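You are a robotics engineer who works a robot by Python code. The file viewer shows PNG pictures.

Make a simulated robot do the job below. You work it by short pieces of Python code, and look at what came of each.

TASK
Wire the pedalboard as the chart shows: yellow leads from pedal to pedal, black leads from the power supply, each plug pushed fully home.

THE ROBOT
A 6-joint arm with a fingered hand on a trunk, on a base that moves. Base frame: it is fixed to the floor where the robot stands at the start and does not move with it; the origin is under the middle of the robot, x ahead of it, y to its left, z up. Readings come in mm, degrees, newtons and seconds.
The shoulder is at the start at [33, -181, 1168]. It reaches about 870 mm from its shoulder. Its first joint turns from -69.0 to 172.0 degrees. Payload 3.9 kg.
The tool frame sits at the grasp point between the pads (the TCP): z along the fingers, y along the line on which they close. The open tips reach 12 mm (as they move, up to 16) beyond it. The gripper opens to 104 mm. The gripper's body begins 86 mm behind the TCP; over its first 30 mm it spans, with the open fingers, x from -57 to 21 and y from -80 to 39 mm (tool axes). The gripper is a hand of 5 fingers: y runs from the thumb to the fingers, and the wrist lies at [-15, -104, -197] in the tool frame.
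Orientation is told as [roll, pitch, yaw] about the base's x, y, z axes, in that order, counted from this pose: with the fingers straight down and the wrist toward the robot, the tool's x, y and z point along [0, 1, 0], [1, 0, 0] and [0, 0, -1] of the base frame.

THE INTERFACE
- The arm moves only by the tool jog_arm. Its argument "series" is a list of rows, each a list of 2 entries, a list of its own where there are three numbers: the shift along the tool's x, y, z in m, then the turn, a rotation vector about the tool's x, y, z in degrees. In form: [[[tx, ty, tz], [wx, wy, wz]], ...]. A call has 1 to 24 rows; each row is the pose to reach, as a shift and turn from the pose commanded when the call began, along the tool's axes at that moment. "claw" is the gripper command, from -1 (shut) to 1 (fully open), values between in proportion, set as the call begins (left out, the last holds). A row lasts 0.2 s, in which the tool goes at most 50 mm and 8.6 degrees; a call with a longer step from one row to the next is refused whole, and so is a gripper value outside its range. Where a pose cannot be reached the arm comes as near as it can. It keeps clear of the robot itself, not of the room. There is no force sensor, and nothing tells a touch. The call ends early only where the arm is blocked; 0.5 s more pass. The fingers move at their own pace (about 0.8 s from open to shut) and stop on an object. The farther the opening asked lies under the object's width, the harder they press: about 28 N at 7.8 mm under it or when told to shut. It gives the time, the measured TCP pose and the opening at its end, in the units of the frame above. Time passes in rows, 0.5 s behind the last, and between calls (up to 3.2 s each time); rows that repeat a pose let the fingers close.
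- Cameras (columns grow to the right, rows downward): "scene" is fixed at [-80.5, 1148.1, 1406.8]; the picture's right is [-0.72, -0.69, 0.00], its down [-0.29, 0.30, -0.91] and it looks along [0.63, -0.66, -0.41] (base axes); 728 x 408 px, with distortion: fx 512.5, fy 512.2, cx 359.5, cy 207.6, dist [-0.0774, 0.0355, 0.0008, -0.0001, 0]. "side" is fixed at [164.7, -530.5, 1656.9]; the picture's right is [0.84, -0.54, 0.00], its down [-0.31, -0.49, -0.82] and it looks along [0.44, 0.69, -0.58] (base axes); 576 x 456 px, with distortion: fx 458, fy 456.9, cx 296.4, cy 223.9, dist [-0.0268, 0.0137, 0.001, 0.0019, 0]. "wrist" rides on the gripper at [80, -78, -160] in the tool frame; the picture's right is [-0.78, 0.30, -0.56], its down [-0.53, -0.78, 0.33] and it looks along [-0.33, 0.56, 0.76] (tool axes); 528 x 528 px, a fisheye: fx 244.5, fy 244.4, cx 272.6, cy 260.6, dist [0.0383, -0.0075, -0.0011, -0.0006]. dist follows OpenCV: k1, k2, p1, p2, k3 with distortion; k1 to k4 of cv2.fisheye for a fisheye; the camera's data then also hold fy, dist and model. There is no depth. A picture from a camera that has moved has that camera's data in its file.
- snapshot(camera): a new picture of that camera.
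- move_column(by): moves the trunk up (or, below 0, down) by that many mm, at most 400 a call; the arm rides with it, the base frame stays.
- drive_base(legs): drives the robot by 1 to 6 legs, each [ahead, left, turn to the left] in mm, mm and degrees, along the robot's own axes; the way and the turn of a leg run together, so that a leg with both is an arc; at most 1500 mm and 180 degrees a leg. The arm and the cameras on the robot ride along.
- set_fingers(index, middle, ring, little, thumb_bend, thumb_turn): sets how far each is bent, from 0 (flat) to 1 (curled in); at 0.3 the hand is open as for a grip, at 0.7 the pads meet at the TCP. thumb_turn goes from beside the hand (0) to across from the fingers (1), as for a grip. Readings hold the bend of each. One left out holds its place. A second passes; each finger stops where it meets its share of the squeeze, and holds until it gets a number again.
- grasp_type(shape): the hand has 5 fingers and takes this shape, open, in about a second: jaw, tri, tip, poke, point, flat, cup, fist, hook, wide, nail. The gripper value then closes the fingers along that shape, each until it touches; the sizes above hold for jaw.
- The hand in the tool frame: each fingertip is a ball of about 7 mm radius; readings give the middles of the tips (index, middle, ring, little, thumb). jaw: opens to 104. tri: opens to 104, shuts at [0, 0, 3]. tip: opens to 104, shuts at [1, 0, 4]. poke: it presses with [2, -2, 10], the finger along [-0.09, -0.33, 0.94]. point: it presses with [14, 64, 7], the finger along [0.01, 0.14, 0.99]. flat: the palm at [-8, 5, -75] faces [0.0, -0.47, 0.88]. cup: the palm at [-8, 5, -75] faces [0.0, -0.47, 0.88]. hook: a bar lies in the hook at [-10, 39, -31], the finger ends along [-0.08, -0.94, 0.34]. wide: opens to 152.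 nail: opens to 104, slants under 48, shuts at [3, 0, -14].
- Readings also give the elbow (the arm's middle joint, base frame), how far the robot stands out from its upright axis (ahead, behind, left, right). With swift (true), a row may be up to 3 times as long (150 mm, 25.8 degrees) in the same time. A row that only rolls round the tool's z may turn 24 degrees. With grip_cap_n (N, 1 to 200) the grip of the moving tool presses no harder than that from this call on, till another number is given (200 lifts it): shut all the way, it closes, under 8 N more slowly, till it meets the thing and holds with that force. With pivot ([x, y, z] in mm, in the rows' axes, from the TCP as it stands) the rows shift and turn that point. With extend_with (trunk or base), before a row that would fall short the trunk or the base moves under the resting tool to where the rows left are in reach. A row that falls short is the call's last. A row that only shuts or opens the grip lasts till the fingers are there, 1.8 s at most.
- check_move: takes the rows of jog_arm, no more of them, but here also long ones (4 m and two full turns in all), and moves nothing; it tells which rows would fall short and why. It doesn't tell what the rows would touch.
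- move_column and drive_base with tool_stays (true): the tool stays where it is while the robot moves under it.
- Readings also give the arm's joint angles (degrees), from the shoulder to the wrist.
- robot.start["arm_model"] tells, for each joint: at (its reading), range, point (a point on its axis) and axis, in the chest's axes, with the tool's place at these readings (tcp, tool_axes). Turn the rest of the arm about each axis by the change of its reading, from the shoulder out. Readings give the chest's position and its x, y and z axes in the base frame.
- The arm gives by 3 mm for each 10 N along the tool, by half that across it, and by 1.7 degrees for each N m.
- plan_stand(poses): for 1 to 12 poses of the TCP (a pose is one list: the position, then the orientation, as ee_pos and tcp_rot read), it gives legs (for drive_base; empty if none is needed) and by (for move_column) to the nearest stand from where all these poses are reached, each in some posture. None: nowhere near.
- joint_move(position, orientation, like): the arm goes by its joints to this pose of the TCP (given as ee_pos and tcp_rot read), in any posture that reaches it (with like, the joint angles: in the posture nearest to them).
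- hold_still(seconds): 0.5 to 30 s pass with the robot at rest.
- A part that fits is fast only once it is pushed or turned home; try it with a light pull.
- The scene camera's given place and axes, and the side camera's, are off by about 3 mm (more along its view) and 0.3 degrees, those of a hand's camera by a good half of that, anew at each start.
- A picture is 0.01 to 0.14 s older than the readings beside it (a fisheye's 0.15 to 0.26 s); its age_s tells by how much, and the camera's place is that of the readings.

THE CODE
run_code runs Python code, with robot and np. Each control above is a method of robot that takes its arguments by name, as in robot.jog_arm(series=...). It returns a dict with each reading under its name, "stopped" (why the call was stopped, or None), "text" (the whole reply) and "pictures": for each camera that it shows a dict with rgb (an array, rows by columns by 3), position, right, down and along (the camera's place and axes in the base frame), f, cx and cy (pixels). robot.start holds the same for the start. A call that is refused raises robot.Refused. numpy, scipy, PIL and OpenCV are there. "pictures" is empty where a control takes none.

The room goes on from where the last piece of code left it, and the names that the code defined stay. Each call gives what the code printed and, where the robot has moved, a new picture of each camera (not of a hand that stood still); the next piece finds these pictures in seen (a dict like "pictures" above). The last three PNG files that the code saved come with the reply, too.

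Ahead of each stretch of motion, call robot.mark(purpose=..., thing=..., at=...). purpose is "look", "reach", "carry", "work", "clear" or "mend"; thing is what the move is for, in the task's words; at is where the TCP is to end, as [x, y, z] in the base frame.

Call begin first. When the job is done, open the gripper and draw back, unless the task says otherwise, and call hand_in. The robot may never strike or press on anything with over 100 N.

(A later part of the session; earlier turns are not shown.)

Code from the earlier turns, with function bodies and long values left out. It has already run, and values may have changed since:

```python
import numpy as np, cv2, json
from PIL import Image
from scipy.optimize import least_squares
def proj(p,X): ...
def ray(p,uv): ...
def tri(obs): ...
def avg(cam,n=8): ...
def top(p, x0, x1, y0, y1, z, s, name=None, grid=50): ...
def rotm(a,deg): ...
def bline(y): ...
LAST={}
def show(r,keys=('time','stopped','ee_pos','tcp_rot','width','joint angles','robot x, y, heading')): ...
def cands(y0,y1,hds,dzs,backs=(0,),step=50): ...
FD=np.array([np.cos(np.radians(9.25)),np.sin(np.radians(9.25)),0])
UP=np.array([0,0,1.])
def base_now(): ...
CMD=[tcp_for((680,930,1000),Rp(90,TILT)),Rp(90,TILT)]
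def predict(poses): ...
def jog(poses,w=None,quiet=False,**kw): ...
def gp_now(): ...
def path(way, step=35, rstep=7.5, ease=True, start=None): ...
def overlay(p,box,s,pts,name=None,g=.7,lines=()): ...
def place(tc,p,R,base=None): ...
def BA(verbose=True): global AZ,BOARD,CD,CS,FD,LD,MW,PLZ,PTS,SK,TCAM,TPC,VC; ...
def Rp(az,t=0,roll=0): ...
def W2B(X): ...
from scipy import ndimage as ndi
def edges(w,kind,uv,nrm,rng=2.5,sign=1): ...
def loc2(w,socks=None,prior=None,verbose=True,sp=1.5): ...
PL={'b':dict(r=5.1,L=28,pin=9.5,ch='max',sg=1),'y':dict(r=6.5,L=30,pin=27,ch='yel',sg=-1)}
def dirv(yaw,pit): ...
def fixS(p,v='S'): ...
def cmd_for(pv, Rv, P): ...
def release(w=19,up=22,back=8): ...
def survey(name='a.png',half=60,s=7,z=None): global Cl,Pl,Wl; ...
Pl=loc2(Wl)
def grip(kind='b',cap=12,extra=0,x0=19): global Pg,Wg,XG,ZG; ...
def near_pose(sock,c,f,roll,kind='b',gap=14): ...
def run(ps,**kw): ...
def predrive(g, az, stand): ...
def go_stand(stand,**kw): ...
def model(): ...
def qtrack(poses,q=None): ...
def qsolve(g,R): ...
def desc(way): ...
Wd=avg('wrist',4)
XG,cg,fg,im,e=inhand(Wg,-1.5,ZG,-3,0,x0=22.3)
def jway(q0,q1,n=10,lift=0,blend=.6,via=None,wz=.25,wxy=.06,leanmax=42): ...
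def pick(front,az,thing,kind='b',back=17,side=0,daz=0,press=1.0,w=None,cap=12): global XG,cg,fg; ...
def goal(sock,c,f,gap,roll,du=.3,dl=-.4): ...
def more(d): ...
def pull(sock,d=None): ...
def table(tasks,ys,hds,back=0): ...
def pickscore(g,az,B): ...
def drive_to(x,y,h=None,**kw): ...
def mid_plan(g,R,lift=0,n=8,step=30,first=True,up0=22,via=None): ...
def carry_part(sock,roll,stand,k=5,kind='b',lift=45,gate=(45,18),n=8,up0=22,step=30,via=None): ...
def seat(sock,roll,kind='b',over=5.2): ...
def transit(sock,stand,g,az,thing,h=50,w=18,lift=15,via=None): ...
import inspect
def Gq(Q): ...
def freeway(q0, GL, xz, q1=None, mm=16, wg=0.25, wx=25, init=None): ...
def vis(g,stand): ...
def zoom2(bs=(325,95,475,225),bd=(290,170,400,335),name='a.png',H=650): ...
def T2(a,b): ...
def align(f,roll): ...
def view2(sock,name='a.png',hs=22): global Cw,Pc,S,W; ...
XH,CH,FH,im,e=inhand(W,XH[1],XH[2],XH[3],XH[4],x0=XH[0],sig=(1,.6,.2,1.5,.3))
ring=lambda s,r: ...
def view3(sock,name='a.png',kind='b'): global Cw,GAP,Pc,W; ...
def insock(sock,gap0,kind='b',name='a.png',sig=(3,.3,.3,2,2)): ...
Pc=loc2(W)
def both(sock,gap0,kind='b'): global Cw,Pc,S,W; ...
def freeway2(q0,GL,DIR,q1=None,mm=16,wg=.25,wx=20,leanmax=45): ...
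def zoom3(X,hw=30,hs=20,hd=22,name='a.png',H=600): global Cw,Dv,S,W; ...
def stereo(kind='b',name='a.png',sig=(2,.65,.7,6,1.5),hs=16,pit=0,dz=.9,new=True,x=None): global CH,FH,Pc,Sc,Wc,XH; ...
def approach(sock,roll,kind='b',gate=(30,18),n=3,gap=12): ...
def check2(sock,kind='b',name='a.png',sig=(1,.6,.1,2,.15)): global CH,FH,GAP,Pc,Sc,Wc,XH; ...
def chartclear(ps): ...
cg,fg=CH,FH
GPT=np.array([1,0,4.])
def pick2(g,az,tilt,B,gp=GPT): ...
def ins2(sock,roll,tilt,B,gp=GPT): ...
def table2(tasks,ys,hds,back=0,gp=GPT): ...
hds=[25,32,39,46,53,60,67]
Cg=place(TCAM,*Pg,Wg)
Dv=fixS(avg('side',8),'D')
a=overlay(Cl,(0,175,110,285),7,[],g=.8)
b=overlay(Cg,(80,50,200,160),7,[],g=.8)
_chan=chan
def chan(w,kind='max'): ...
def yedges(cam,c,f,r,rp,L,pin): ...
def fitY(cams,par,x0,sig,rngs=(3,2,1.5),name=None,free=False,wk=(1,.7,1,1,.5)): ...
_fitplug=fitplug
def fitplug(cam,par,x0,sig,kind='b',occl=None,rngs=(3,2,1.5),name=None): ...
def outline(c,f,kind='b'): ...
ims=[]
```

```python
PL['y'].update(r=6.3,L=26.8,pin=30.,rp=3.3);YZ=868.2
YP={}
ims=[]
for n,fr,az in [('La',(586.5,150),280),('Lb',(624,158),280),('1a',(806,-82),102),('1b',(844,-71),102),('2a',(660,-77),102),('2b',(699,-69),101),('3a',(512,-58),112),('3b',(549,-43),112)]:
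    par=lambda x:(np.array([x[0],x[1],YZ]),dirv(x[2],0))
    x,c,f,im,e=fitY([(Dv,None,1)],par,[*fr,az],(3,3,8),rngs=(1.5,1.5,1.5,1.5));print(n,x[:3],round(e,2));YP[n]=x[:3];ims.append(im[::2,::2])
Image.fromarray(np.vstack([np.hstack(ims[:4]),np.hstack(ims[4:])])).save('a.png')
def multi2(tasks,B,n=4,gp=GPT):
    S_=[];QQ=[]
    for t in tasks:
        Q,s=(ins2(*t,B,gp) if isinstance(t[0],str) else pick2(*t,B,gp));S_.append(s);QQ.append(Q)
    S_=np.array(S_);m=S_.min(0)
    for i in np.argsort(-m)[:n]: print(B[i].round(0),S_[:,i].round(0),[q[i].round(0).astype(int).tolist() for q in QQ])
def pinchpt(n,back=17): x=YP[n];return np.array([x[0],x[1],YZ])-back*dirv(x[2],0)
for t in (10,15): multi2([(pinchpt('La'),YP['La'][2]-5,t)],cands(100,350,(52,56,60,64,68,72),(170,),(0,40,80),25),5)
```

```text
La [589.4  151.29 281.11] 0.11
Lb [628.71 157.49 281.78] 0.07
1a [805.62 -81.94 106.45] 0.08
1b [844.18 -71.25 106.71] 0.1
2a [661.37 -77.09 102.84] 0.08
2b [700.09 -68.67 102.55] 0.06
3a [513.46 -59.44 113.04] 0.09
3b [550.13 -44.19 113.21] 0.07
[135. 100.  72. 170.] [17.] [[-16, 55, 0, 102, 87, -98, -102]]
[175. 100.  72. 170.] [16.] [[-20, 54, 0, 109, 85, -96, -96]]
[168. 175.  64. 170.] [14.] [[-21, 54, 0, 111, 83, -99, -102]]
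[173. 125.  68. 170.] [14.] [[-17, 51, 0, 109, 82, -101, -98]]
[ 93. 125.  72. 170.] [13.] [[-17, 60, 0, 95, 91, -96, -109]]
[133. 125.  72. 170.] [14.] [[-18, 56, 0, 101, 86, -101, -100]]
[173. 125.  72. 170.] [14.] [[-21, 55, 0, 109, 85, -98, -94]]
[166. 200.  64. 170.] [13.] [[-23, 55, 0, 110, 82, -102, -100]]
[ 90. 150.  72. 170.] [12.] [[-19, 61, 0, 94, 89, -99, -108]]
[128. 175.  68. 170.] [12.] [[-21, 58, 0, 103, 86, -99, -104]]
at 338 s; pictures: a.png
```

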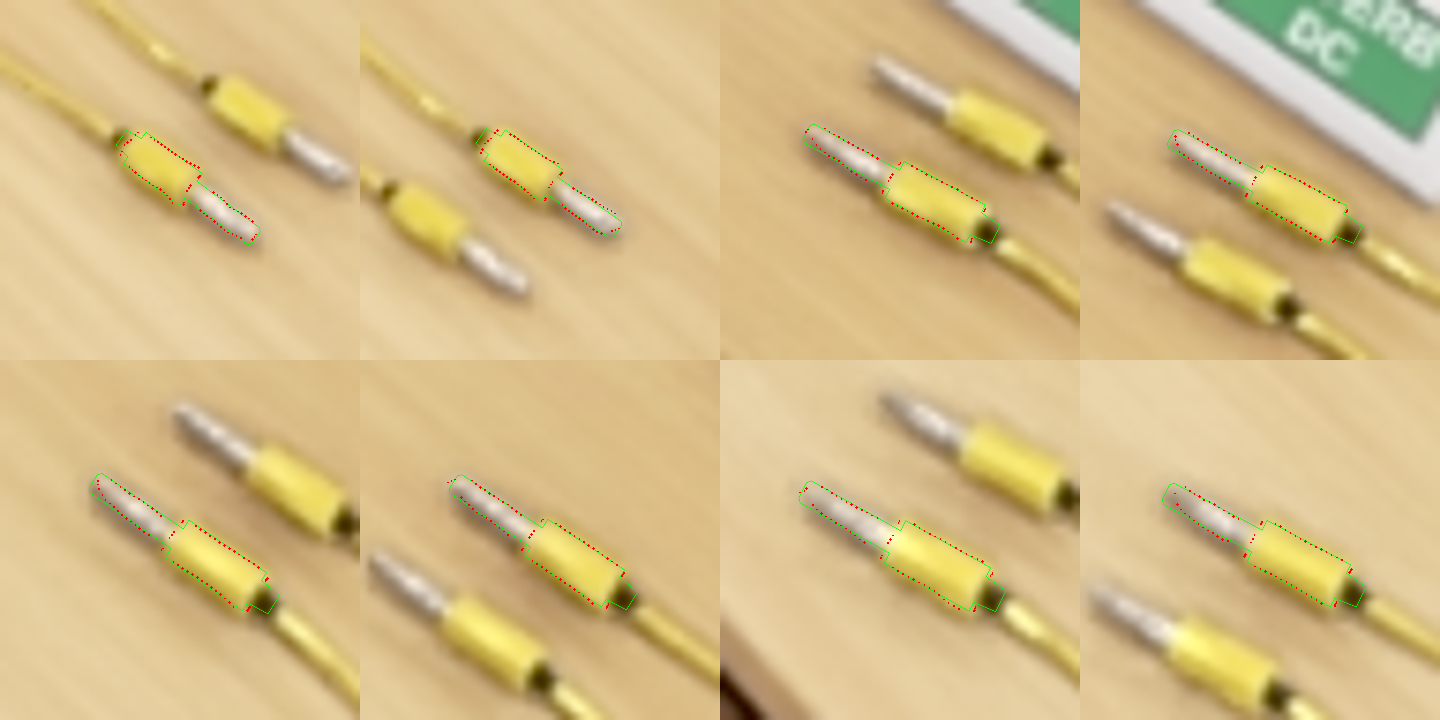

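```python
multi2([(pinchpt('La'),280,10)],cands(100,300,(56,58,60,62,64,66,68,70,72),(170,),(0,20,40),25),5)
TILT=10
def leave_plan2(g,R,lift=12,n=8,step=35,back=22,via=None,up=22):
    ps,st=release(up=up);g1=st[0]-FD*back+UP*14;R1=st[1];ps+=path([(g1,R1)],start=st,ease=False,step=25)
    q0=qtrack(ps)[-1][0];q1,s1=qsolve(g,R);way=jway(q0,q1,n,lift=lift,via=via);way[-1]=(np.array(g,float),R);desc(way)
    ps+=path(way,step=step,rstep=8.3,start=(g1,R1));print(len(ps),predict(ps),s1);return ps
GP=GPT.copy()
SA=(bline(150)-20,150,67);gh=pinchpt('La')+UP*52;gp_,azp=predrive(gh,280,SA);print(gp_,azp)
ps=leave_plan2(gp_,Rp(azp,TILT),lift=35)
print([int((p+R@GP)[2]) for p,R in ps])
```

```text
[153. 125.  70. 170.] [15.] [[-19, 54, 0, 107, 84, -100, -103]]
[173. 125.  70. 170.] [15.] [[-20, 53, 0, 110, 83, -99, -100]]
[175. 100.  72. 170.] [15.] [[-18, 52, 0, 109, 83, -100, -98]]
[130. 150.  68. 170.] [15.] [[-18, 56, 0, 104, 85, -100, -108]]
[155. 100.  72. 170.] [14.] [[-17, 53, 0, 106, 84, -101, -101]]
[538.45 812.59 920.2 ] 269.9
   [710. 871. 935.] FLU [-71. 250.  33.] az 40 lean 29 xz -0.1
   [684. 867. 946.] FLU [-97. 251.  44.] az 74 lean 35 xz -0.14
   [659. 859. 954.] FLU [-123.  247.   52.] az 108 lean 40 xz -0.08
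   [637. 850. 957.] FLU [-146.  242.   55.] az 141 lean 43 xz 0.05
   [616. 837. 954.] FLU [-169.  232.   52.] az 173 lean 42 xz 0.21
   [596. 825. 945.] FLU [-191.  224.   43.] az 206 lean 36 xz 0.33
   [571. 817. 932.] FLU [-216.  219.   31.] az 240 lean 25 xz 0.34
   [538. 813. 920.] FLU [-249.  221.   19.] az 270 lean 10 xz 0.17
40 (array([-22.,  68.,   0., 114.,  96., -95., -99.]), np.float64(13.3)) 17.52643003737644
[886, 886, 893, 900, 908, 915, 922, 923, 926, 929, 933, 936, 938, 941, 944, 946, 948, 950, 952, 954, 954, 955, 956, 956, 956, 955, 954, 953, 950, 948, 946, 944, 941, 937, 934, 931, 928, 925, 921, 920]
at 338 s; pictures: none, as the robot has not moved
```

```python
SA=(bline(140)-20,140,68.5);gp_,azp=predrive(gh,280,SA);ps=leave_plan2(gp_,Rp(azp,TILT),lift=35);assert predict(ps)[1]>6
robot.mark(purpose='clear',thing='plug in PHASER DC',at=[float(v) for v in ps[19][0]]);jog(ps[:20],w=18,quiet=True)
robot.mark(purpose='reach',thing='plug of the long yellow lead',at=[float(v) for v in gh]);r=robot.grasp_type(shape='tip');show(r)
run(ps[20:],w=22);go_stand(SA);print(gp_now(),LAST['fingertips']);survey(z=YZ);None
```

```text
[710. 870. 935.] FLU [-71. 250.  33.] az 40 lean 29 xz -0.1
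   [684. 867. 946.] FLU [-97. 250.  44.] az 74 lean 35 xz -0.13
   [659. 859. 954.] FLU [-123.  247.   52.] az 107 lean 41 xz -0.08
   [637. 849. 957.] FLU [-146.  241.   55.] az 140 lean 43 xz 0.05
   [616. 836. 953.] FLU [-169.  231.   52.] az 172 lean 42 xz 0.21
   [595. 824. 945.] FLU [-192.  222.   43.] az 205 lean 36 xz 0.34
   [571. 815. 932.] FLU [-217.  218.   31.] az 239 lean 25 xz 0.34
   [538. 811. 920.] FLU [-250.  219.   19.] az 268 lean 10 xz 0.17
40 (array([-23.,  70.,   0., 114.,  97., -92., -99.]), np.float64(13.3)) 16.506226596811977
{'time': 344.8, 'stopped': None, 'ee_pos': [659.5, 858.2, 957.1], 'tcp_rot': [-5.6, 40.5, 15.4], 'width': 92.0, 'joint angles': [-8.9, 64.6, 0.0, 105.2, 63.2, -93.3, 51.4], 'robot x, y, heading': [106.3, 871.3, 56.9]}
20 (array([-23.,  70.,   0., 114.,  98., -92., -99.]), np.float64(15.2))
t 349.4 stopped None pos [536.9 811.5 923.9] err(F,L,U) [-1.29 -1.26 -0.07] rot [ 0.29 -0.21 -0.1 ] w 20.3 q [-24.3, 72.2, 0.0, 114.7, 98.8, -90.3, -98.9]
{'time': 355.1, 'stopped': None, 'ee_pos': [583.2, 174.3, 924.2], 'tcp_rot': [10.1, 0.3, -169.2], 'width': 20.3, 'joint angles': [-24.2, 72.0, 0.0, 114.7, 98.7, -90.3, -98.6], 'robot x, y, heading': [148.7, 141.8, 69.0]}
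cmd-read [-0.06  0.31 -0.08]
[583.46 172.96 920.36] [[-0.1, 18.5, 3.6], [-8.0, -3.9, -47.5], [-25.2, -7.1, -54.6], [-35.8, -7.9, -62.0], [-0.3, -19.4, 3.2]]
loc-read [0. 0. 0. 0. 0. 0.] | loc-cmd FLU [0.18 0.06 0.28] [ 0.01 -0.13  0.11] | socks 0  knobs 0
at 355 s; pictures: scene, wrist, side, a.png
```

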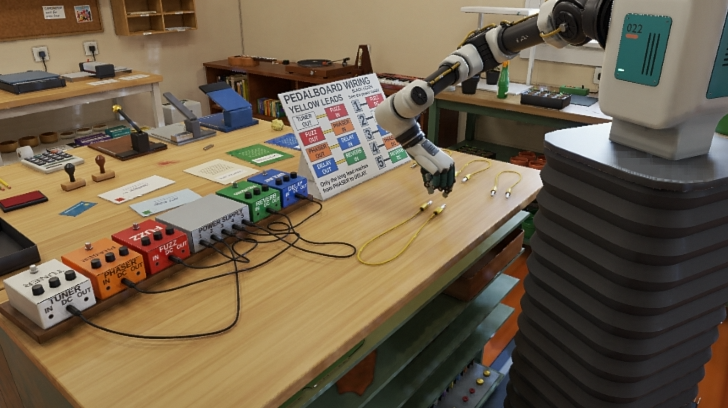

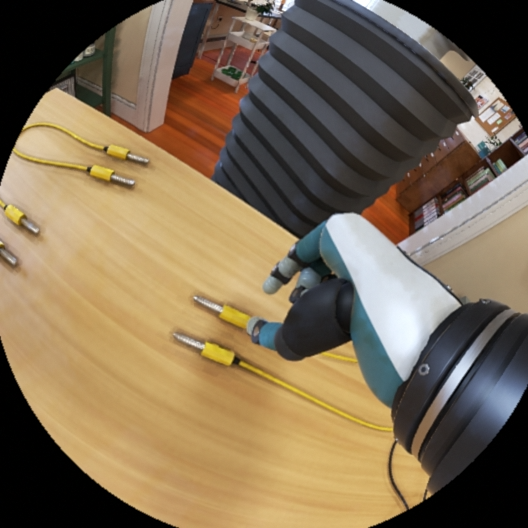

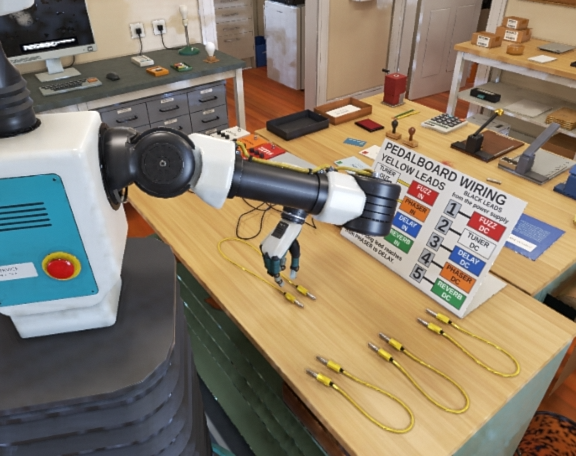

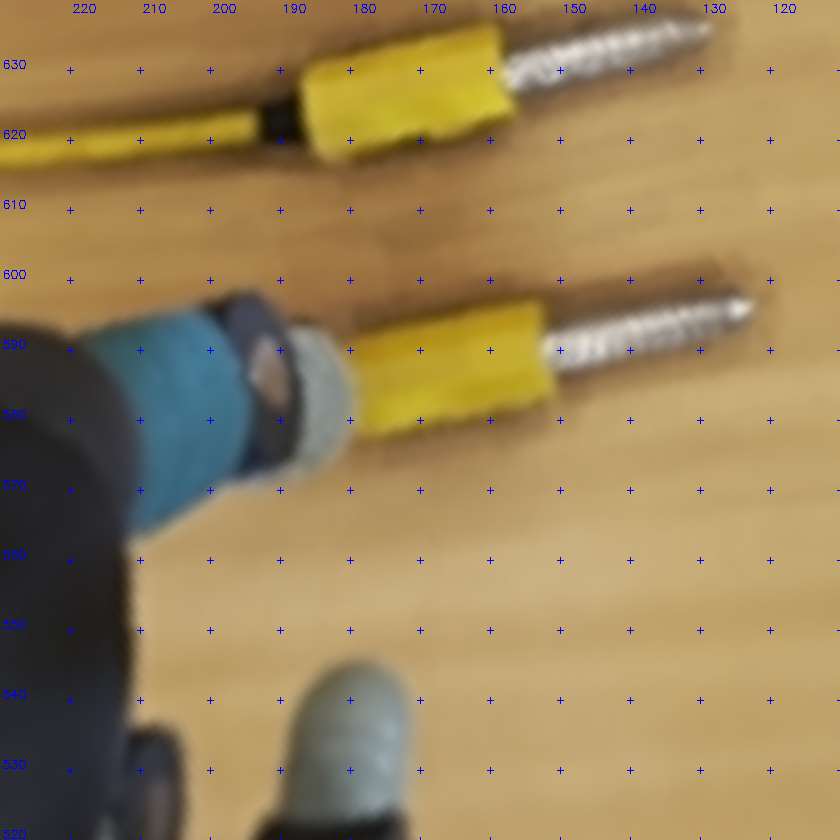

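```python
wt=place(TCAM,np.zeros(3),np.eye(3),Wl);ft=np.array(LAST['fingertips']);u1=proj(wt,ft[4])[0];oc=lambda uv:np.hypot(*(uv-u1).T)<13
par=lambda x:(np.array([x[0],x[1],YZ]),dirv(x[2],0));ims=[]
for fr in [(590,152),(629,158)]:
    x,c,f,im,e=fitY([(Cl,oc,1)],par,[*fr,281],(3,3,8),free=True);print(x,e);ims.append(im)
Image.fromarray(np.hstack(ims)).save('a.png')
S=fixS(avg('scene',6));Dv=fixS(avg('side',6),'D');g=gp_now();o=[]
for cam,h in ((S,30),(Dv,36)):
    u=proj(cam,g+UP*15)[0].round().astype(int);o.append(overlay(cam,(u[0]-h,u[1]-h,u[0]+h,u[1]+h),720/(2*h),[Pl[0]+Pl[1]@ft[0],Pl[0]+Pl[1]@ft[4]],g=.6))
Image.fromarray(np.hstack(o)).save('b.png')
```

```text
[590.   152.22 281.     6.53   3.07  26.8   30.29] 0.11033198041907252
[629.72 158.   281.9    6.57   3.1   27.66  30.27] 0.12707402407295906
at 355 s; pictures: a.png, b.png
```

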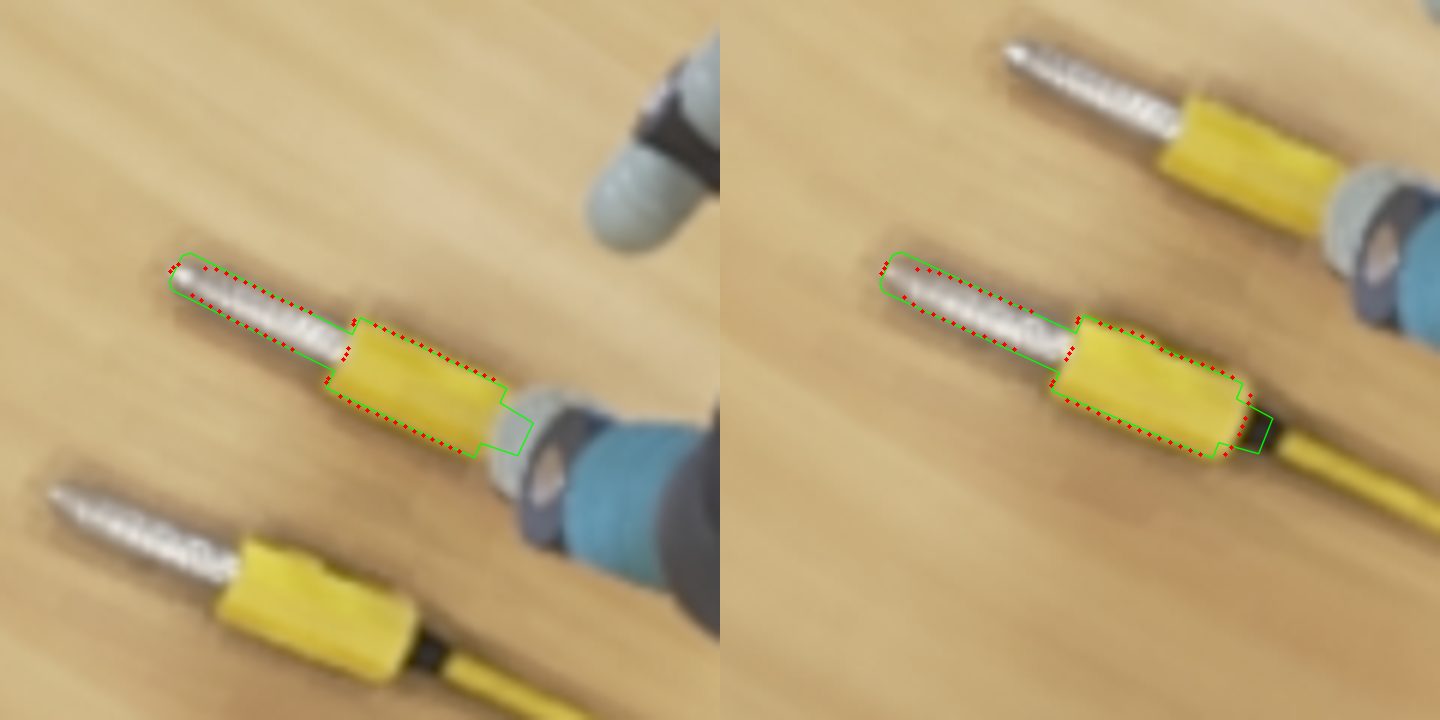

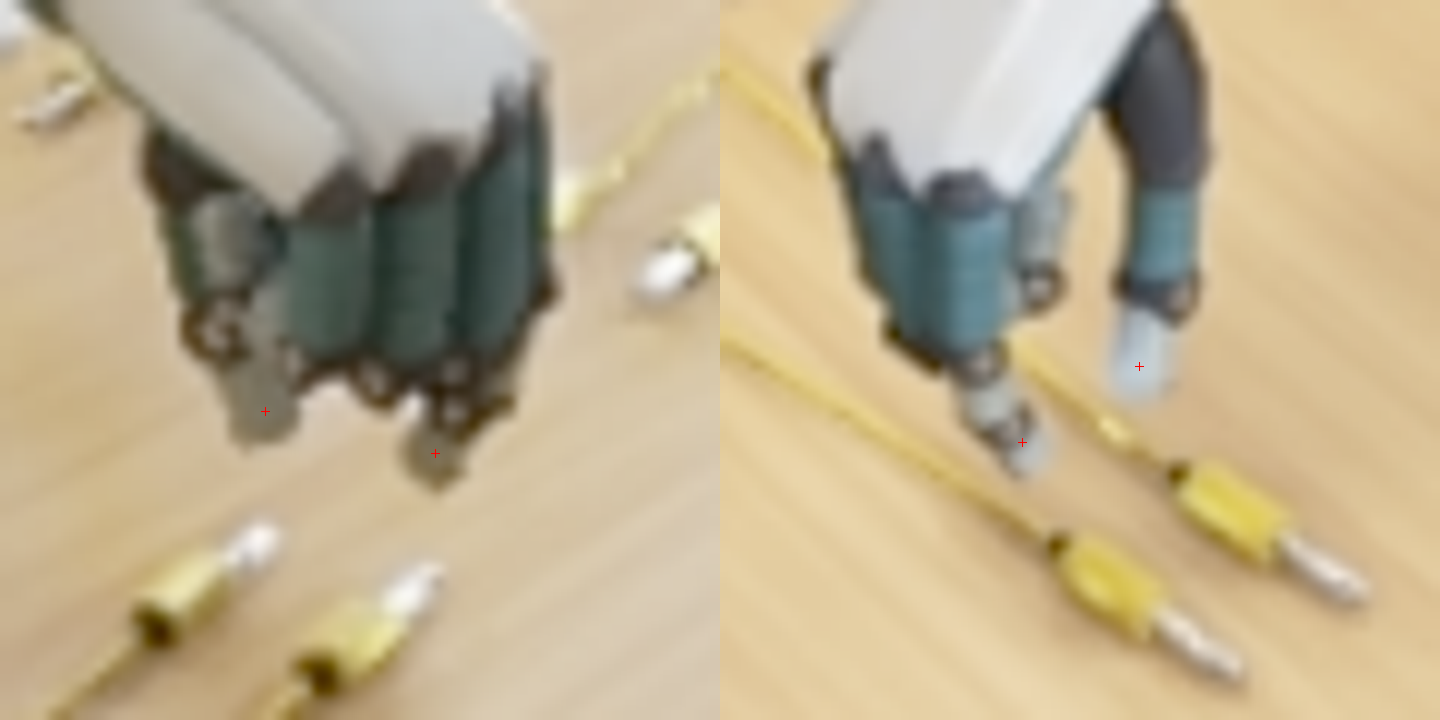

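```python
PL['y'].update(r=6.55,L=27.5,pin=30.2,rp=3.1);YZ=868.4
exec(inspect.getsource(fitY).replace("k&=~occl(uv)","k&=~(occl(uv,X) if getattr(occl,'d3',0) else occl(uv))")) if False else None
import textwrap
_src=inspect.getsource(fitY).replace("k&=~occl(uv)","k&=~(occl(uv,X) if getattr(occl,'d3',0) else occl(uv))");exec(_src);SRC_fitY=_src
def handcaps():
    ft=np.array(LAST['fingertips']);t,i=ft[4],ft[0]
    return [(t,t+[0,-13,-21],9.),(t+[0,-13,-21],np.array([0,-43,-52.]),11.),(np.array([0,-43,-52.]),np.array([-5,-55,-100.]),17.),(i,i+[2,11,-14],7.5),(i+[2,11,-14],np.array([6,41,-28.]),8.5),(np.array([6,41,-28.]),np.array([10,45,-72.]),10.),(np.array([-9,36,-36.]),np.array([-43,28,-50.]),11.),(np.array([-9,10,-33.]),np.array([-40,8,-48.]),9.),(np.array([-12,20,-85.]),np.array([-12,-30,-110.]),36.)]
def occ3(cam,P,mar=1.2,pedal=True):
    C=cam['position'];caps=[(P[0]+P[1]@a,P[0]+P[1]@b,r) for a,b,r in handcaps()];m=mar if cam['model']=='fisheye' else 2.5
    def oc(uv,X):
        D=X-C;Ln=np.linalg.norm(D,axis=1);D=D/Ln[:,None];o=np.zeros(len(X),bool)
        for a,b,r in caps:
            for s in np.linspace(0,1,9):
                q=a+(b-a)*s-C;t=D@q;o|=(np.linalg.norm(q-t[:,None]*D,axis=1)<r+m)&(t<Ln-1)
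        if pedal:
            Bx=np.array([W2B(x) for x in X]);Cb=W2B(C);o|=Bx[:,0]>-1.0
            if Cb[0]>-10:
                s=(34.-Bx[:,2])/(Cb[2]-Bx[:,2]);o|=(Bx[:,0]+s*(Cb[0]-Bx[:,0])>-1.5)&(Bx[:,2]<33)
        return o
    oc.d3=1;return oc
def parT(x):
    t=np.radians(TILT);f=dirv(x[3],x[4]);return GPT+np.array([-np.sin(t)*x[2],x[1],np.cos(t)*x[2]])+f*x[0],f
def fitH(x0,sig,W,P,others=(),name='a.png',pedal=True,rngs=(3,2,1.5)):
    par=lambda x:(P[0]+P[1]@parT(x)[0],P[1]@parT(x)[1]);Cw=place(TCAM,*P,W)
    x,c,f,im,e=fitY([(Cw,occ3(Cw,P,pedal=pedal),1)]+[(o,occ3(o,P,pedal=pedal),w) for o,w in others],par,x0,sig,rngs=rngs,name=name)
    print('d,y,h,yaw,pitch',x[:7],round(e,2));return x[:5],parT(x)[0],parT(x)[1]
def downY(front,az,thing,back=17,press=.6,w=21,daz=0):
    global XD,Wd,Pd
    par=lambda x:(np.array([x[0],x[1],YZ]),dirv(x[2],0))
    x,c,f,im,e=fitY([(Cl,occ3(Cl,Pl,pedal=False),1)],par,[*front,az],(3,3,8),name='b.png');print('on table',x[:3],round(e,2));assert e<.35
    R=Rp(x[2]+daz,TILT);g=c-back*f+.5*R[:,1];g[2]=869.-press;pc,Rc=cmd_for(g-R@GP,R,Pl);hh=14
    ps=path([(pc+Rc@GP+UP*hh,Rc)],step=14,rstep=5,ease=False)+[(pc+UP*hh*s,Rc) for s in (.55,.22,0)];assert predict(ps)[1]>4
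    robot.mark(purpose='reach',thing=thing,at=[float(v) for v in ps[-1][0]]);run(ps,w=w)
    Wd=avg('wrist',5);Pd=loc2(Wd);XD,c,f=fitH([back,-.5,(Pd[0]+Pd[1]@GP)[2]-YZ,-daz,TILT],(3,3,.05,8,.05),Wd,Pd,pedal=False);print(LAST['fingertips'],Pd[0]+Pd[1]@GP)
def gripY(cap=15):
    global XG,cg,fg,Wg,Pg
    jog([(CMD[0],CMD[1])]*3,w=0,grip_cap_n=cap);print(np.array(LAST['fingertips'])[[0,4]].tolist())
    Wg=avg('wrist',6);Pg=loc2(Wg);XG,cg,fg=fitH([XD[0],-.5,XD[2],XD[3],TILT],(3,2,.05,8,.05),Wg,Pg,pedal=False)
downY((590,152.2),281,'plug of the long yellow lead')
```

```text
on table [590.07 152.2  281.02] 0.12
6 (array([ -18.,   55.,    0.,  107.,   85., -102., -104.]), np.float64(13.5))
t 356.6 stopped None pos [586.6 171.7 871.8] err(F,L,U) [ 0.97  1.21 -0.09] rot [ 0.22 -0.19  0.29] w 20.3 q [-18.3, 55.5, 0.0, 107.0, 84.7, -101.6, -103.8]
loc-read [0. 0. 0. 0. 0. 0.] | loc-cmd FLU [0.67 1.09 0.24] [ 0.24 -0.22  0.3 ] | socks 0  knobs 0 
d,y,h,yaw,pitch [18.32 -0.04 -0.05 -0.53 10.    6.57  3.31] 0.1
[[-0.1, 18.5, 3.6], [-8.0, -3.9, -47.5], [-25.2, -7.1, -54.6], [-35.8, -7.9, -62.0], [-0.3, -19.4, 3.2]] [586.65 169.9  868.35]
at 357 s; pictures: scene, wrist, side, b.png, a.png
```

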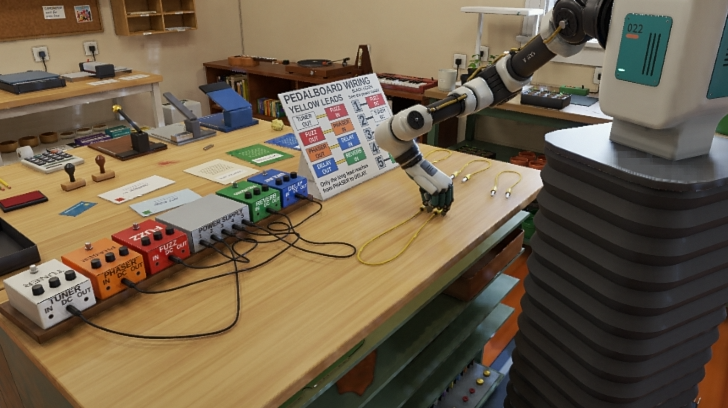

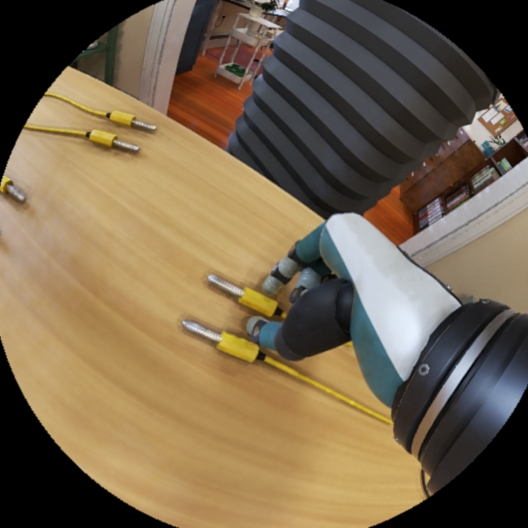

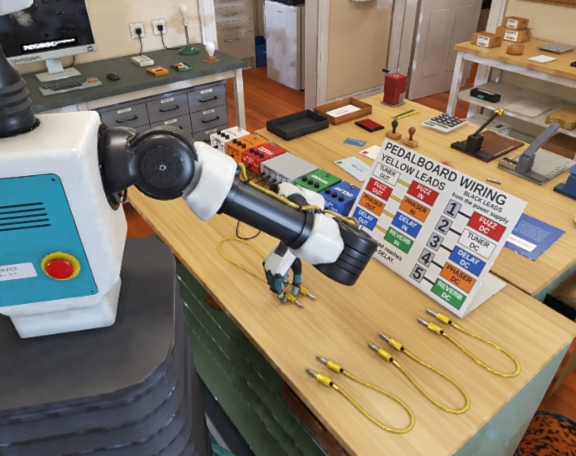

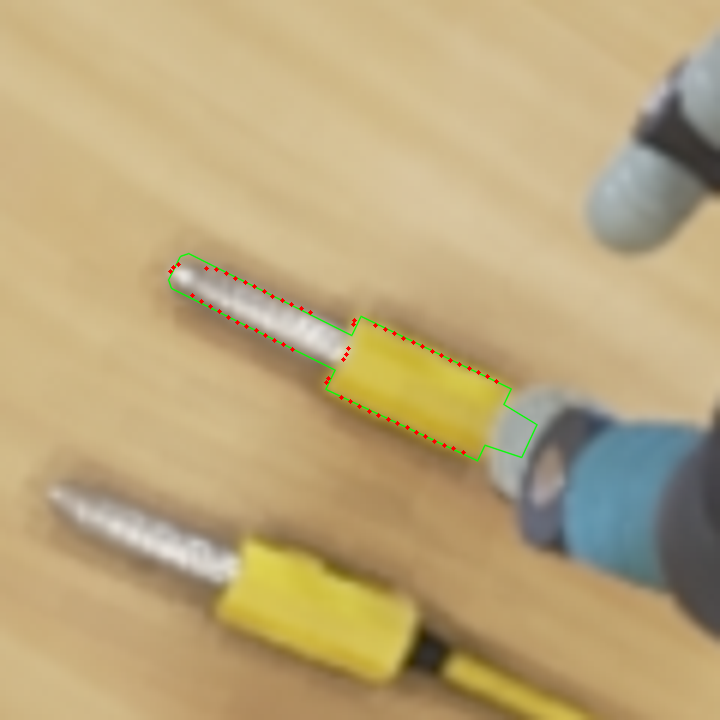

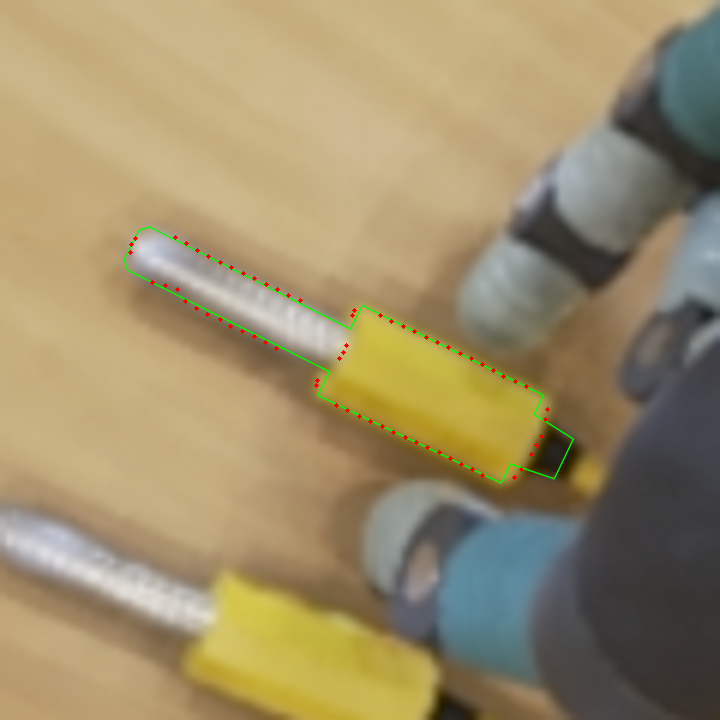

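```python
gripY(15)
multi2([('D_in',-6,10)],cands(400,650,(25,28,32,36,40),(170,),(0,),25),6)
```

```text
t 357.8 stopped None pos [586.7 171.6 871.7] err(F,L,U) [ 1.06  1.1  -0.19] rot [0.19 0.   0.19] w 6.2 q [-18.2, 55.4, 0.0, 106.8, 84.7, -101.7, -103.9]
[[0.5, 9.9, 3.6], [0.1, -11.8, 2.3]]
loc-read [0. 0. 0. 0. 0. 0.] | loc-cmd FLU [1.15 0.75 0.67] [ 0.23 -0.03  0.28] | socks 0  knobs 0 
d,y,h,yaw,pitch [18.58 -1.49 -0.04 -4.17 10.    6.58  2.97] 0.12
[126. 650.  25. 170.] [23.] [[43, 14, 0, 35, -34, -76, 108]]
[129. 625.  25. 170.] [23.] [[44, 12, 0, 34, -36, -77, 109]]
[131. 600.  25. 170.] [22.] [[45, 9, 0, 33, -38, -78, 111]]
[133. 575.  25. 170.] [21.] [[46, 7, 0, 31, -40, -79, 113]]
[126. 650.  28. 170.] [21.] [[39, 17, 0, 40, -31, -78, 107]]
[129. 625.  28. 170.] [20.] [[40, 15, 0, 40, -33, -80, 109]]
at 358 s; pictures: scene, wrist, side, a.png
```

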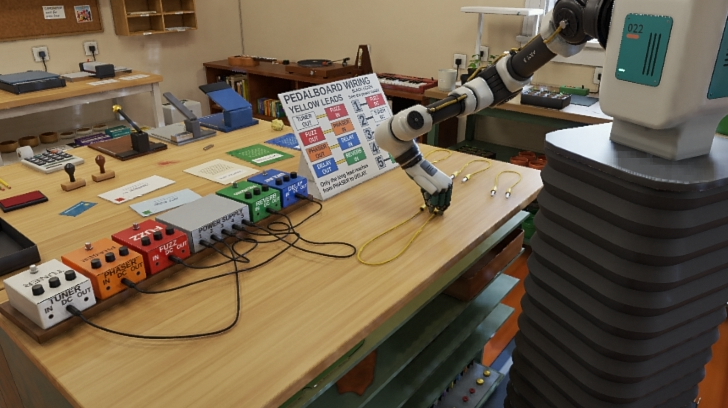

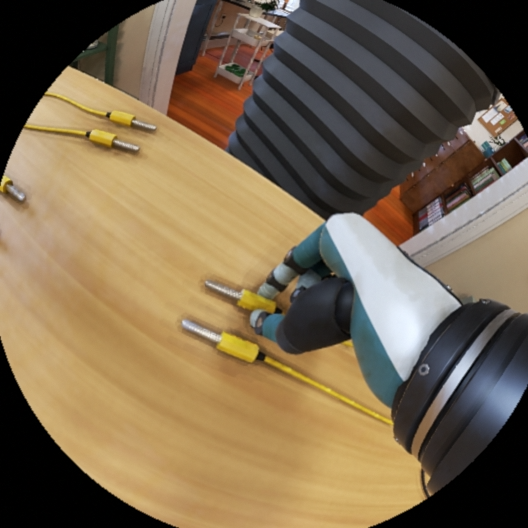

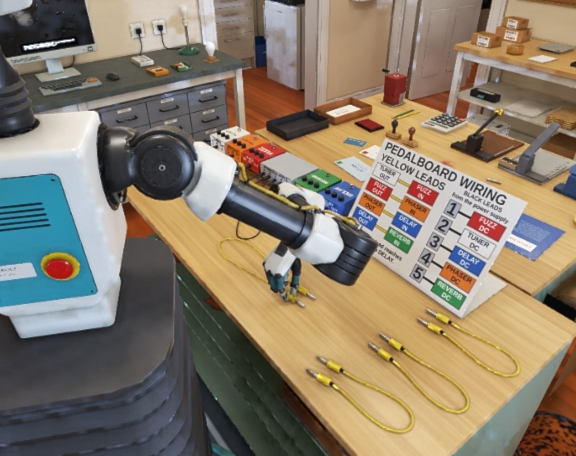

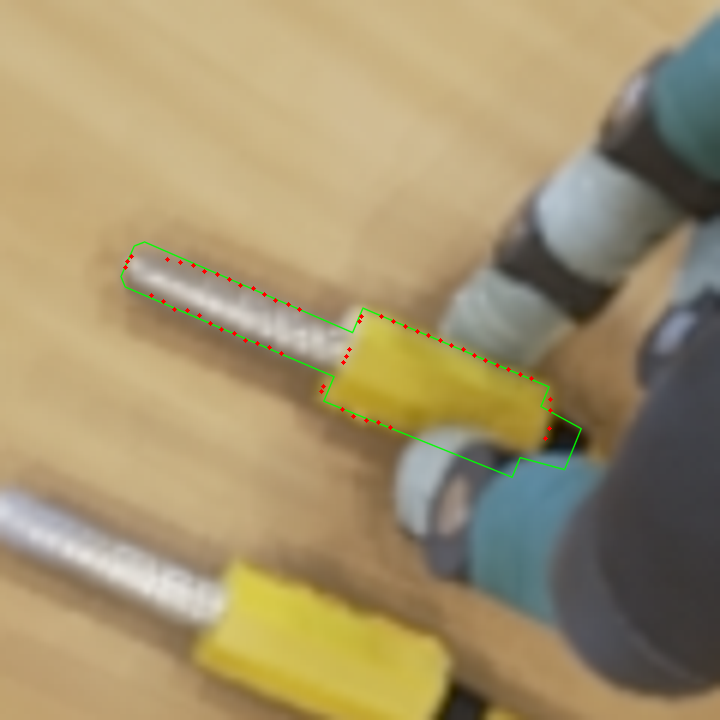

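```python
g0=gp_now();ps=path([(g0+UP*22,CMD[1])],step=8,ease=False)
robot.mark(purpose='carry',thing='long yellow lead to DELAY IN',at=[float(v) for v in SK['D_in']-FD*60]);run(ps)
def stereoY(x0=None,sig=(2,.8,1.5,6,6),side=True,scene=True,name='a.png'):
    global Wc,Pc,Sc,Dc,XH,CH,FH
    Wc=avg('wrist',6);Pc=loc2(Wc);oth=[]
    if scene: Sc=fixS(avg('scene',8));oth.append((Sc,1))
    if side: Dc=fixS(avg('side',8),'D');oth.append((Dc,1))
    XH,CH,FH=fitH(XG if x0 is None else x0,sig,Wc,Pc,oth,name=name);print(np.array(LAST['fingertips'])[[0,4]].tolist())
stereoY(scene=False)
```

```text
3 (array([ -21.,   62.,    0.,  110.,   91.,  -97., -101.]), np.float64(14.8))
t 359.0 stopped None pos [584.5 172.2 893.3] err(F,L,U) [-1.02  2.04 -0.59] rot [ 0.21 -0.09  0.19] w 5.7 q [-21.0, 62.0, 0.0, 110.6, 90.6, -97.4, -101.3]
loc-read [0. 0. 0. 0. 0. 0.] | loc-cmd FLU [-0.66  1.66 -0.02] [ 0.23 -0.1   0.21] | socks 0  knobs 0 
d,y,h,yaw,pitch [18.53 -0.93  0.68 -2.98  8.83  6.45  2.97] 0.19
[[0.7, 11.3, 5.3], [0.0, -13.0, 2.7]]
at 359 s; pictures: scene, wrist, side, a.png
```

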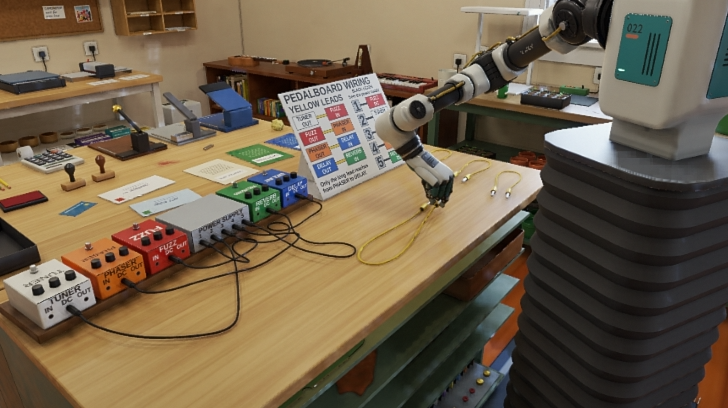

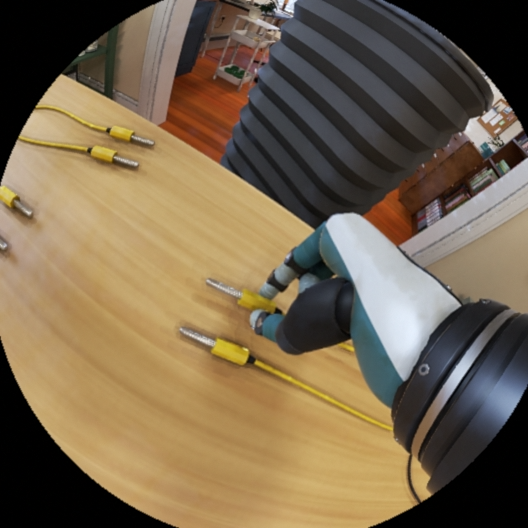

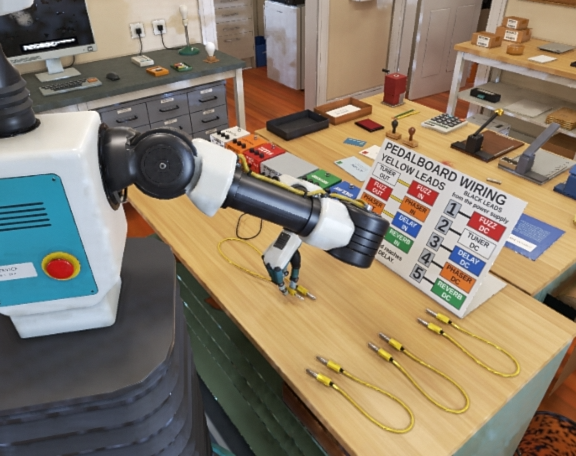

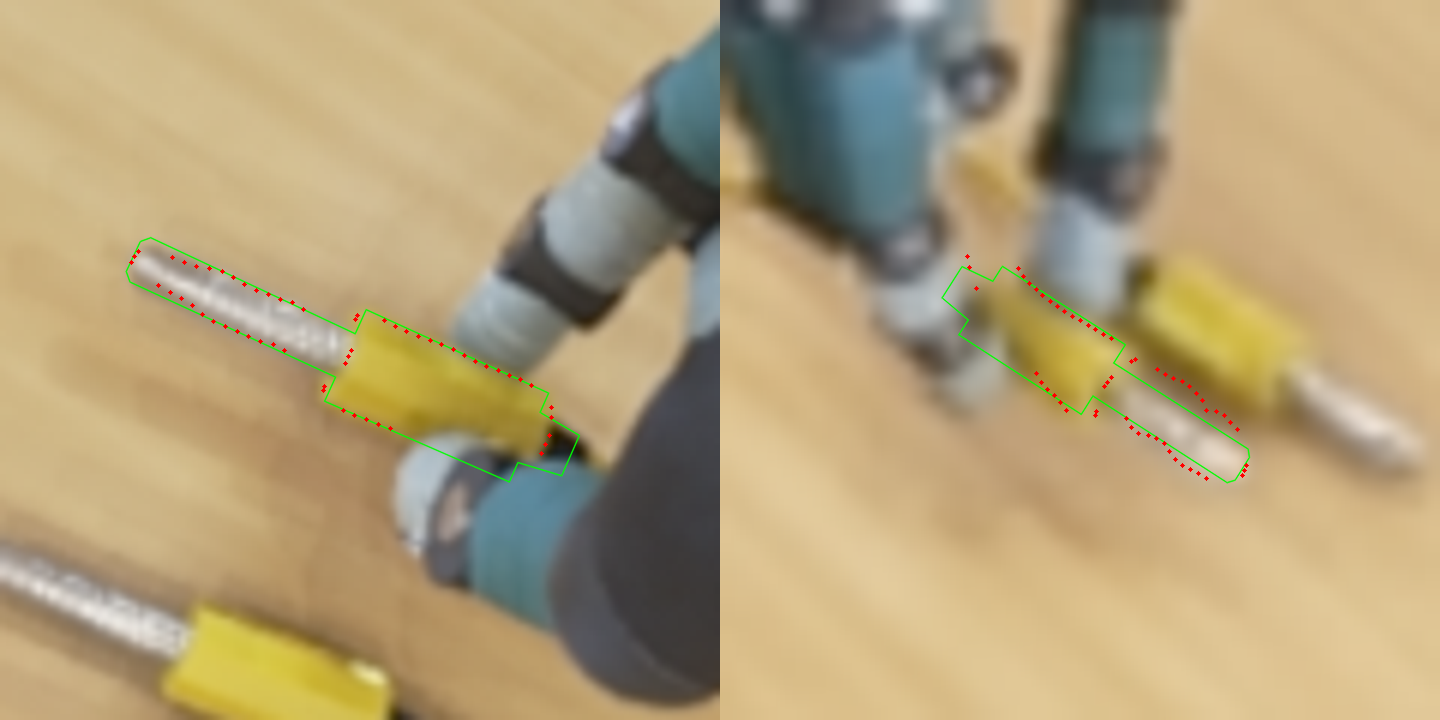

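```python
wt=place(TCAM,np.zeros(3),np.eye(3),Wc);u=proj(wt,CH-3*FH)[0].round().astype(int);o=np.array([u[0]-60,u[1]-60])
def onx(px,x):
    d=ray(wt,o+(np.array(px)+.5)/6-.5);t=(x-wt['position'][0])/d[0];return wt['position']+t*d
for n,px,xs in [('index DIP pin',(520,245),(7,9,11)),('index PIP pin',(622,115),(10,13,15)),('thumb IP pin',(453,512),(7,9,11))]:
    print(n,[onx(px,x).round(0).tolist() for x in xs])
Cw=place(TCAM,*Pc,Wc);ud=proj(Dc,Pc[0]+Pc[1]@(CH-3*FH))[0].round().astype(int);od=np.array([ud[0]-24,ud[1]-24])
for n,a,b in [('thumb IP pin',(453,512),(1130,180)),('index PIP pin',(622,115),(912,245)),('index DIP pin',(520,245),(975,345))]:
    X,e=tri([(Cw,o+(np.array(a)+.5)/6-.5),(Dc,od+(np.array([b[0]-720,b[1]])+.5)/15-.5)]);print(n,Pc[1].T@(X-Pc[0]),e)
Sc=fixS(avg('scene',6));ims=[]
for cam,h in ((Cw,60),(Dc,26),(Sc,22)):
    v=proj(cam,gp_now()+UP*15)[0].round().astype(int);ims.append(overlay(cam,(v[0]-h,v[1]-h,v[0]+h,v[1]+h),620/(2*h),[],g=.6,lines=[np.array([Pc[0]+Pc[1]@a,Pc[0]+Pc[1]@b]) for a,b,r in handcaps()[:6]])[:619])
Image.fromarray(np.hstack(ims)).save('a.png')
```

```text
index DIP pin [[7.0, 19.0, -5.0], [9.0, 16.0, -9.0], [11.0, 14.0, -14.0]]
index PIP pin [[10.0, 30.0, -27.0], [13.0, 25.0, -32.0], [15.0, 22.0, -36.0]]
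thumb IP pin [[7.0, -22.0, -13.0], [9.0, -23.0, -17.0], [11.0, -25.0, -21.0]]
thumb IP pin [  7.81 -22.3  -14.87] [array([-0.07,  0.05]), array([0.01, 0.01])]
index PIP pin [ 12.39  25.81 -31.63] [array([0.31, 0.02]), array([0.11, 0.07])]
index DIP pin [ 9.69 16.61 -7.06] [array([-2.24,  0.13]), array([-0.58, -0.41])]
at 359 s; pictures: a.png
```

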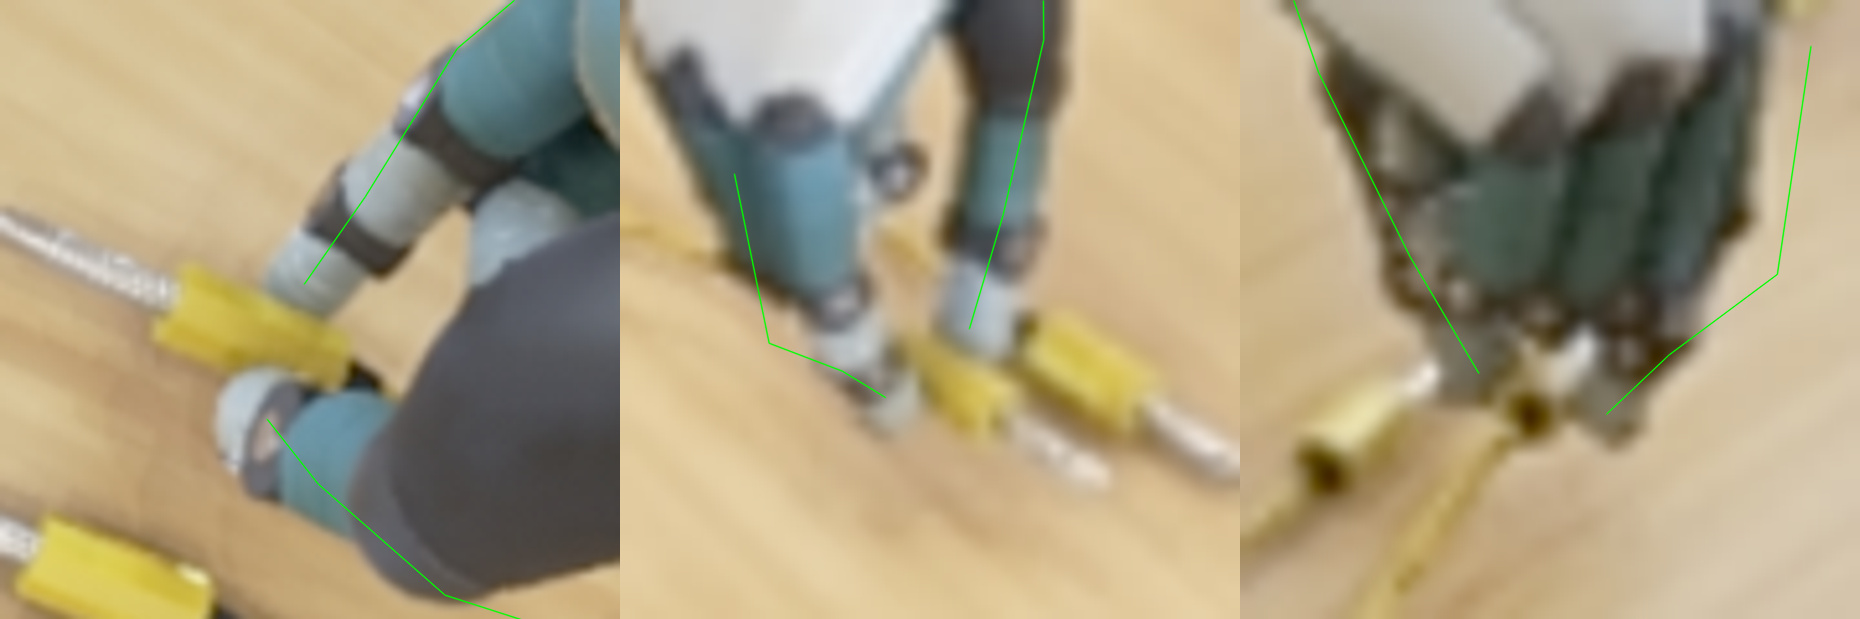

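```python
def handcaps():
    ft=np.array(LAST['fingertips']);t,i=ft[4],ft[0];A=lambda *v:np.array(v,float)
    return [(t,t+[0,-10,-18],8.3),(t+[0,-10,-18],A(0,-36,-46),9.5),(A(0,-36,-46),A(-3,-48,-100),15.),(i,i+[2,7,-13.5],7.2),(i+[2,7,-13.5],A(5,26,-31.6),8.),(A(5,26,-31.6),A(9,32,-72),10.),(A(-10,36,-36),A(-43,28,-50),11.),(A(-9,10,-33),A(-40,8,-48),9.),(A(-12,10,-85),A(-12,-30,-110),34.)]
cg,fg=CH,FH
def swing(sock,roll,stand,k=7,lift=85,gate=(40,25),n=8,first=False,step=30,via=None):
    g0=gp_now();R=CMD[1];gn,Rn_=near_pose(sock,cg,fg,roll,'y',12);gg=gn-FD*gate[0]+UP*gate[1]
    gv,a=predrive(gg,0,stand) if stand is not None else (gg,0);Rv=rotm(UP,a)@Rn_
    g1=g0+UP*22 if first else g0;ps=path([(g1,R)],step=8,ease=False) if first else [];q0=qtrack(ps)[-1][0] if first else model()[0];q1,s1=qsolve(gv,Rv);print(q1,s1)
    way=jway(q0,q1,n,lift=lift,via=via);desc(way);ps+=path(way[:k],step=step,rstep=8.3,start=(g1,R));print(len(ps),predict(ps),'chart',min(chartclear(ps)))
    if stand is not None:
        b=base_now();ge=np.r_[stand[:2],0]+rotm(UP,-a)@(way[k-1][0]-np.r_[b[:2],0]);print('after drive',ge,W2B(ge))
    return ps,gn-Rn_@GP
SB=(bline(470),470,35);ps,at=swing('D_in',-3,SB)
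```

```text
[  26.47    5.89    0.     72.56  -36.13 -107.24  109.79] 7.7626477154602895
   [615. 214. 922.] FLU [-270. -383.   21.] az 260 lean 24 xz 0.26
   [636. 254. 956.] FLU [-243. -347.   55.] az 233 lean 34 xz 0.13
   [651. 291. 981.] FLU [-223. -313.   79.] az 202 lean 36 xz -0.08
   [665. 328. 992.] FLU [-203. -278.   90.] az 167 lean 29 xz -0.2
   [682. 365. 990.] FLU [-180. -245.   89.] az 130 lean 19 xz -0.17
   [699. 395. 977.] FLU [-158. -217.   75.] az 95 lean 11 xz -0.07
   [705. 417. 953.] FLU [-148. -196.   51.] az 64 lean 5 xz 0.03
   [690. 435. 928.] FLU [-161. -177.   26.] az 41 lean 9 xz 0.16
29 (array([  22.,   15.,    0.,   87.,  -19., -107.,   83.]), np.float64(7.8)) chart 218
after drive [757.88 387.18 952.6 ] [-101.43 -234.7    50.97]
at 359 s; pictures: none, as the robot has not moved
```

```python
robot.mark(purpose='carry',thing='long yellow lead to DELAY IN',at=[float(v) for v in at]);run(ps);go_stand(SB);stereoY(x0=XH,side=False)
```

```text
29 (array([  22.,   15.,    0.,   87.,  -19., -107.,   83.]), np.float64(7.8))
t 366.6 stopped None pos [703.9 415.7 956.9] err(F,L,U) [-1.37 -0.4   0.34] rot [ 0.07 -0.11  0.47] w 6.4 q [21.6, 14.8, 0.0, 87.0, -19.2, -106.2, 83.5]
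{'time': 369.0, 'stopped': None, 'ee_pos': [755.2, 382.3, 955.6], 'tcp_rot': [1.7, 5.1, -58.6], 'width': 6.4, 'joint angles': [21.5, 15.0, 0.0, 87.0, -18.9, -106.2, 83.6], 'robot x, y, heading': [139.8, 463.5, 35.7]}
cmd-read [0.12 1.68 0.32]
loc-read [ 0.34  1.42 -0.   -0.2   0.12 -0.14] | loc-cmd FLU [ 0.97 -0.34  0.73] [-0.15  0.19 -0.12] | socks 2 0.15 knobs 6 0.13
d,y,h,yaw,pitch [18.23 -0.16  0.87 -1.07 12.67  6.19  2.88] 0.2
[[0.7, 11.3, 5.3], [-0.4, -11.9, 3.2]]
at 369 s; pictures: scene, wrist, side, a.png
```

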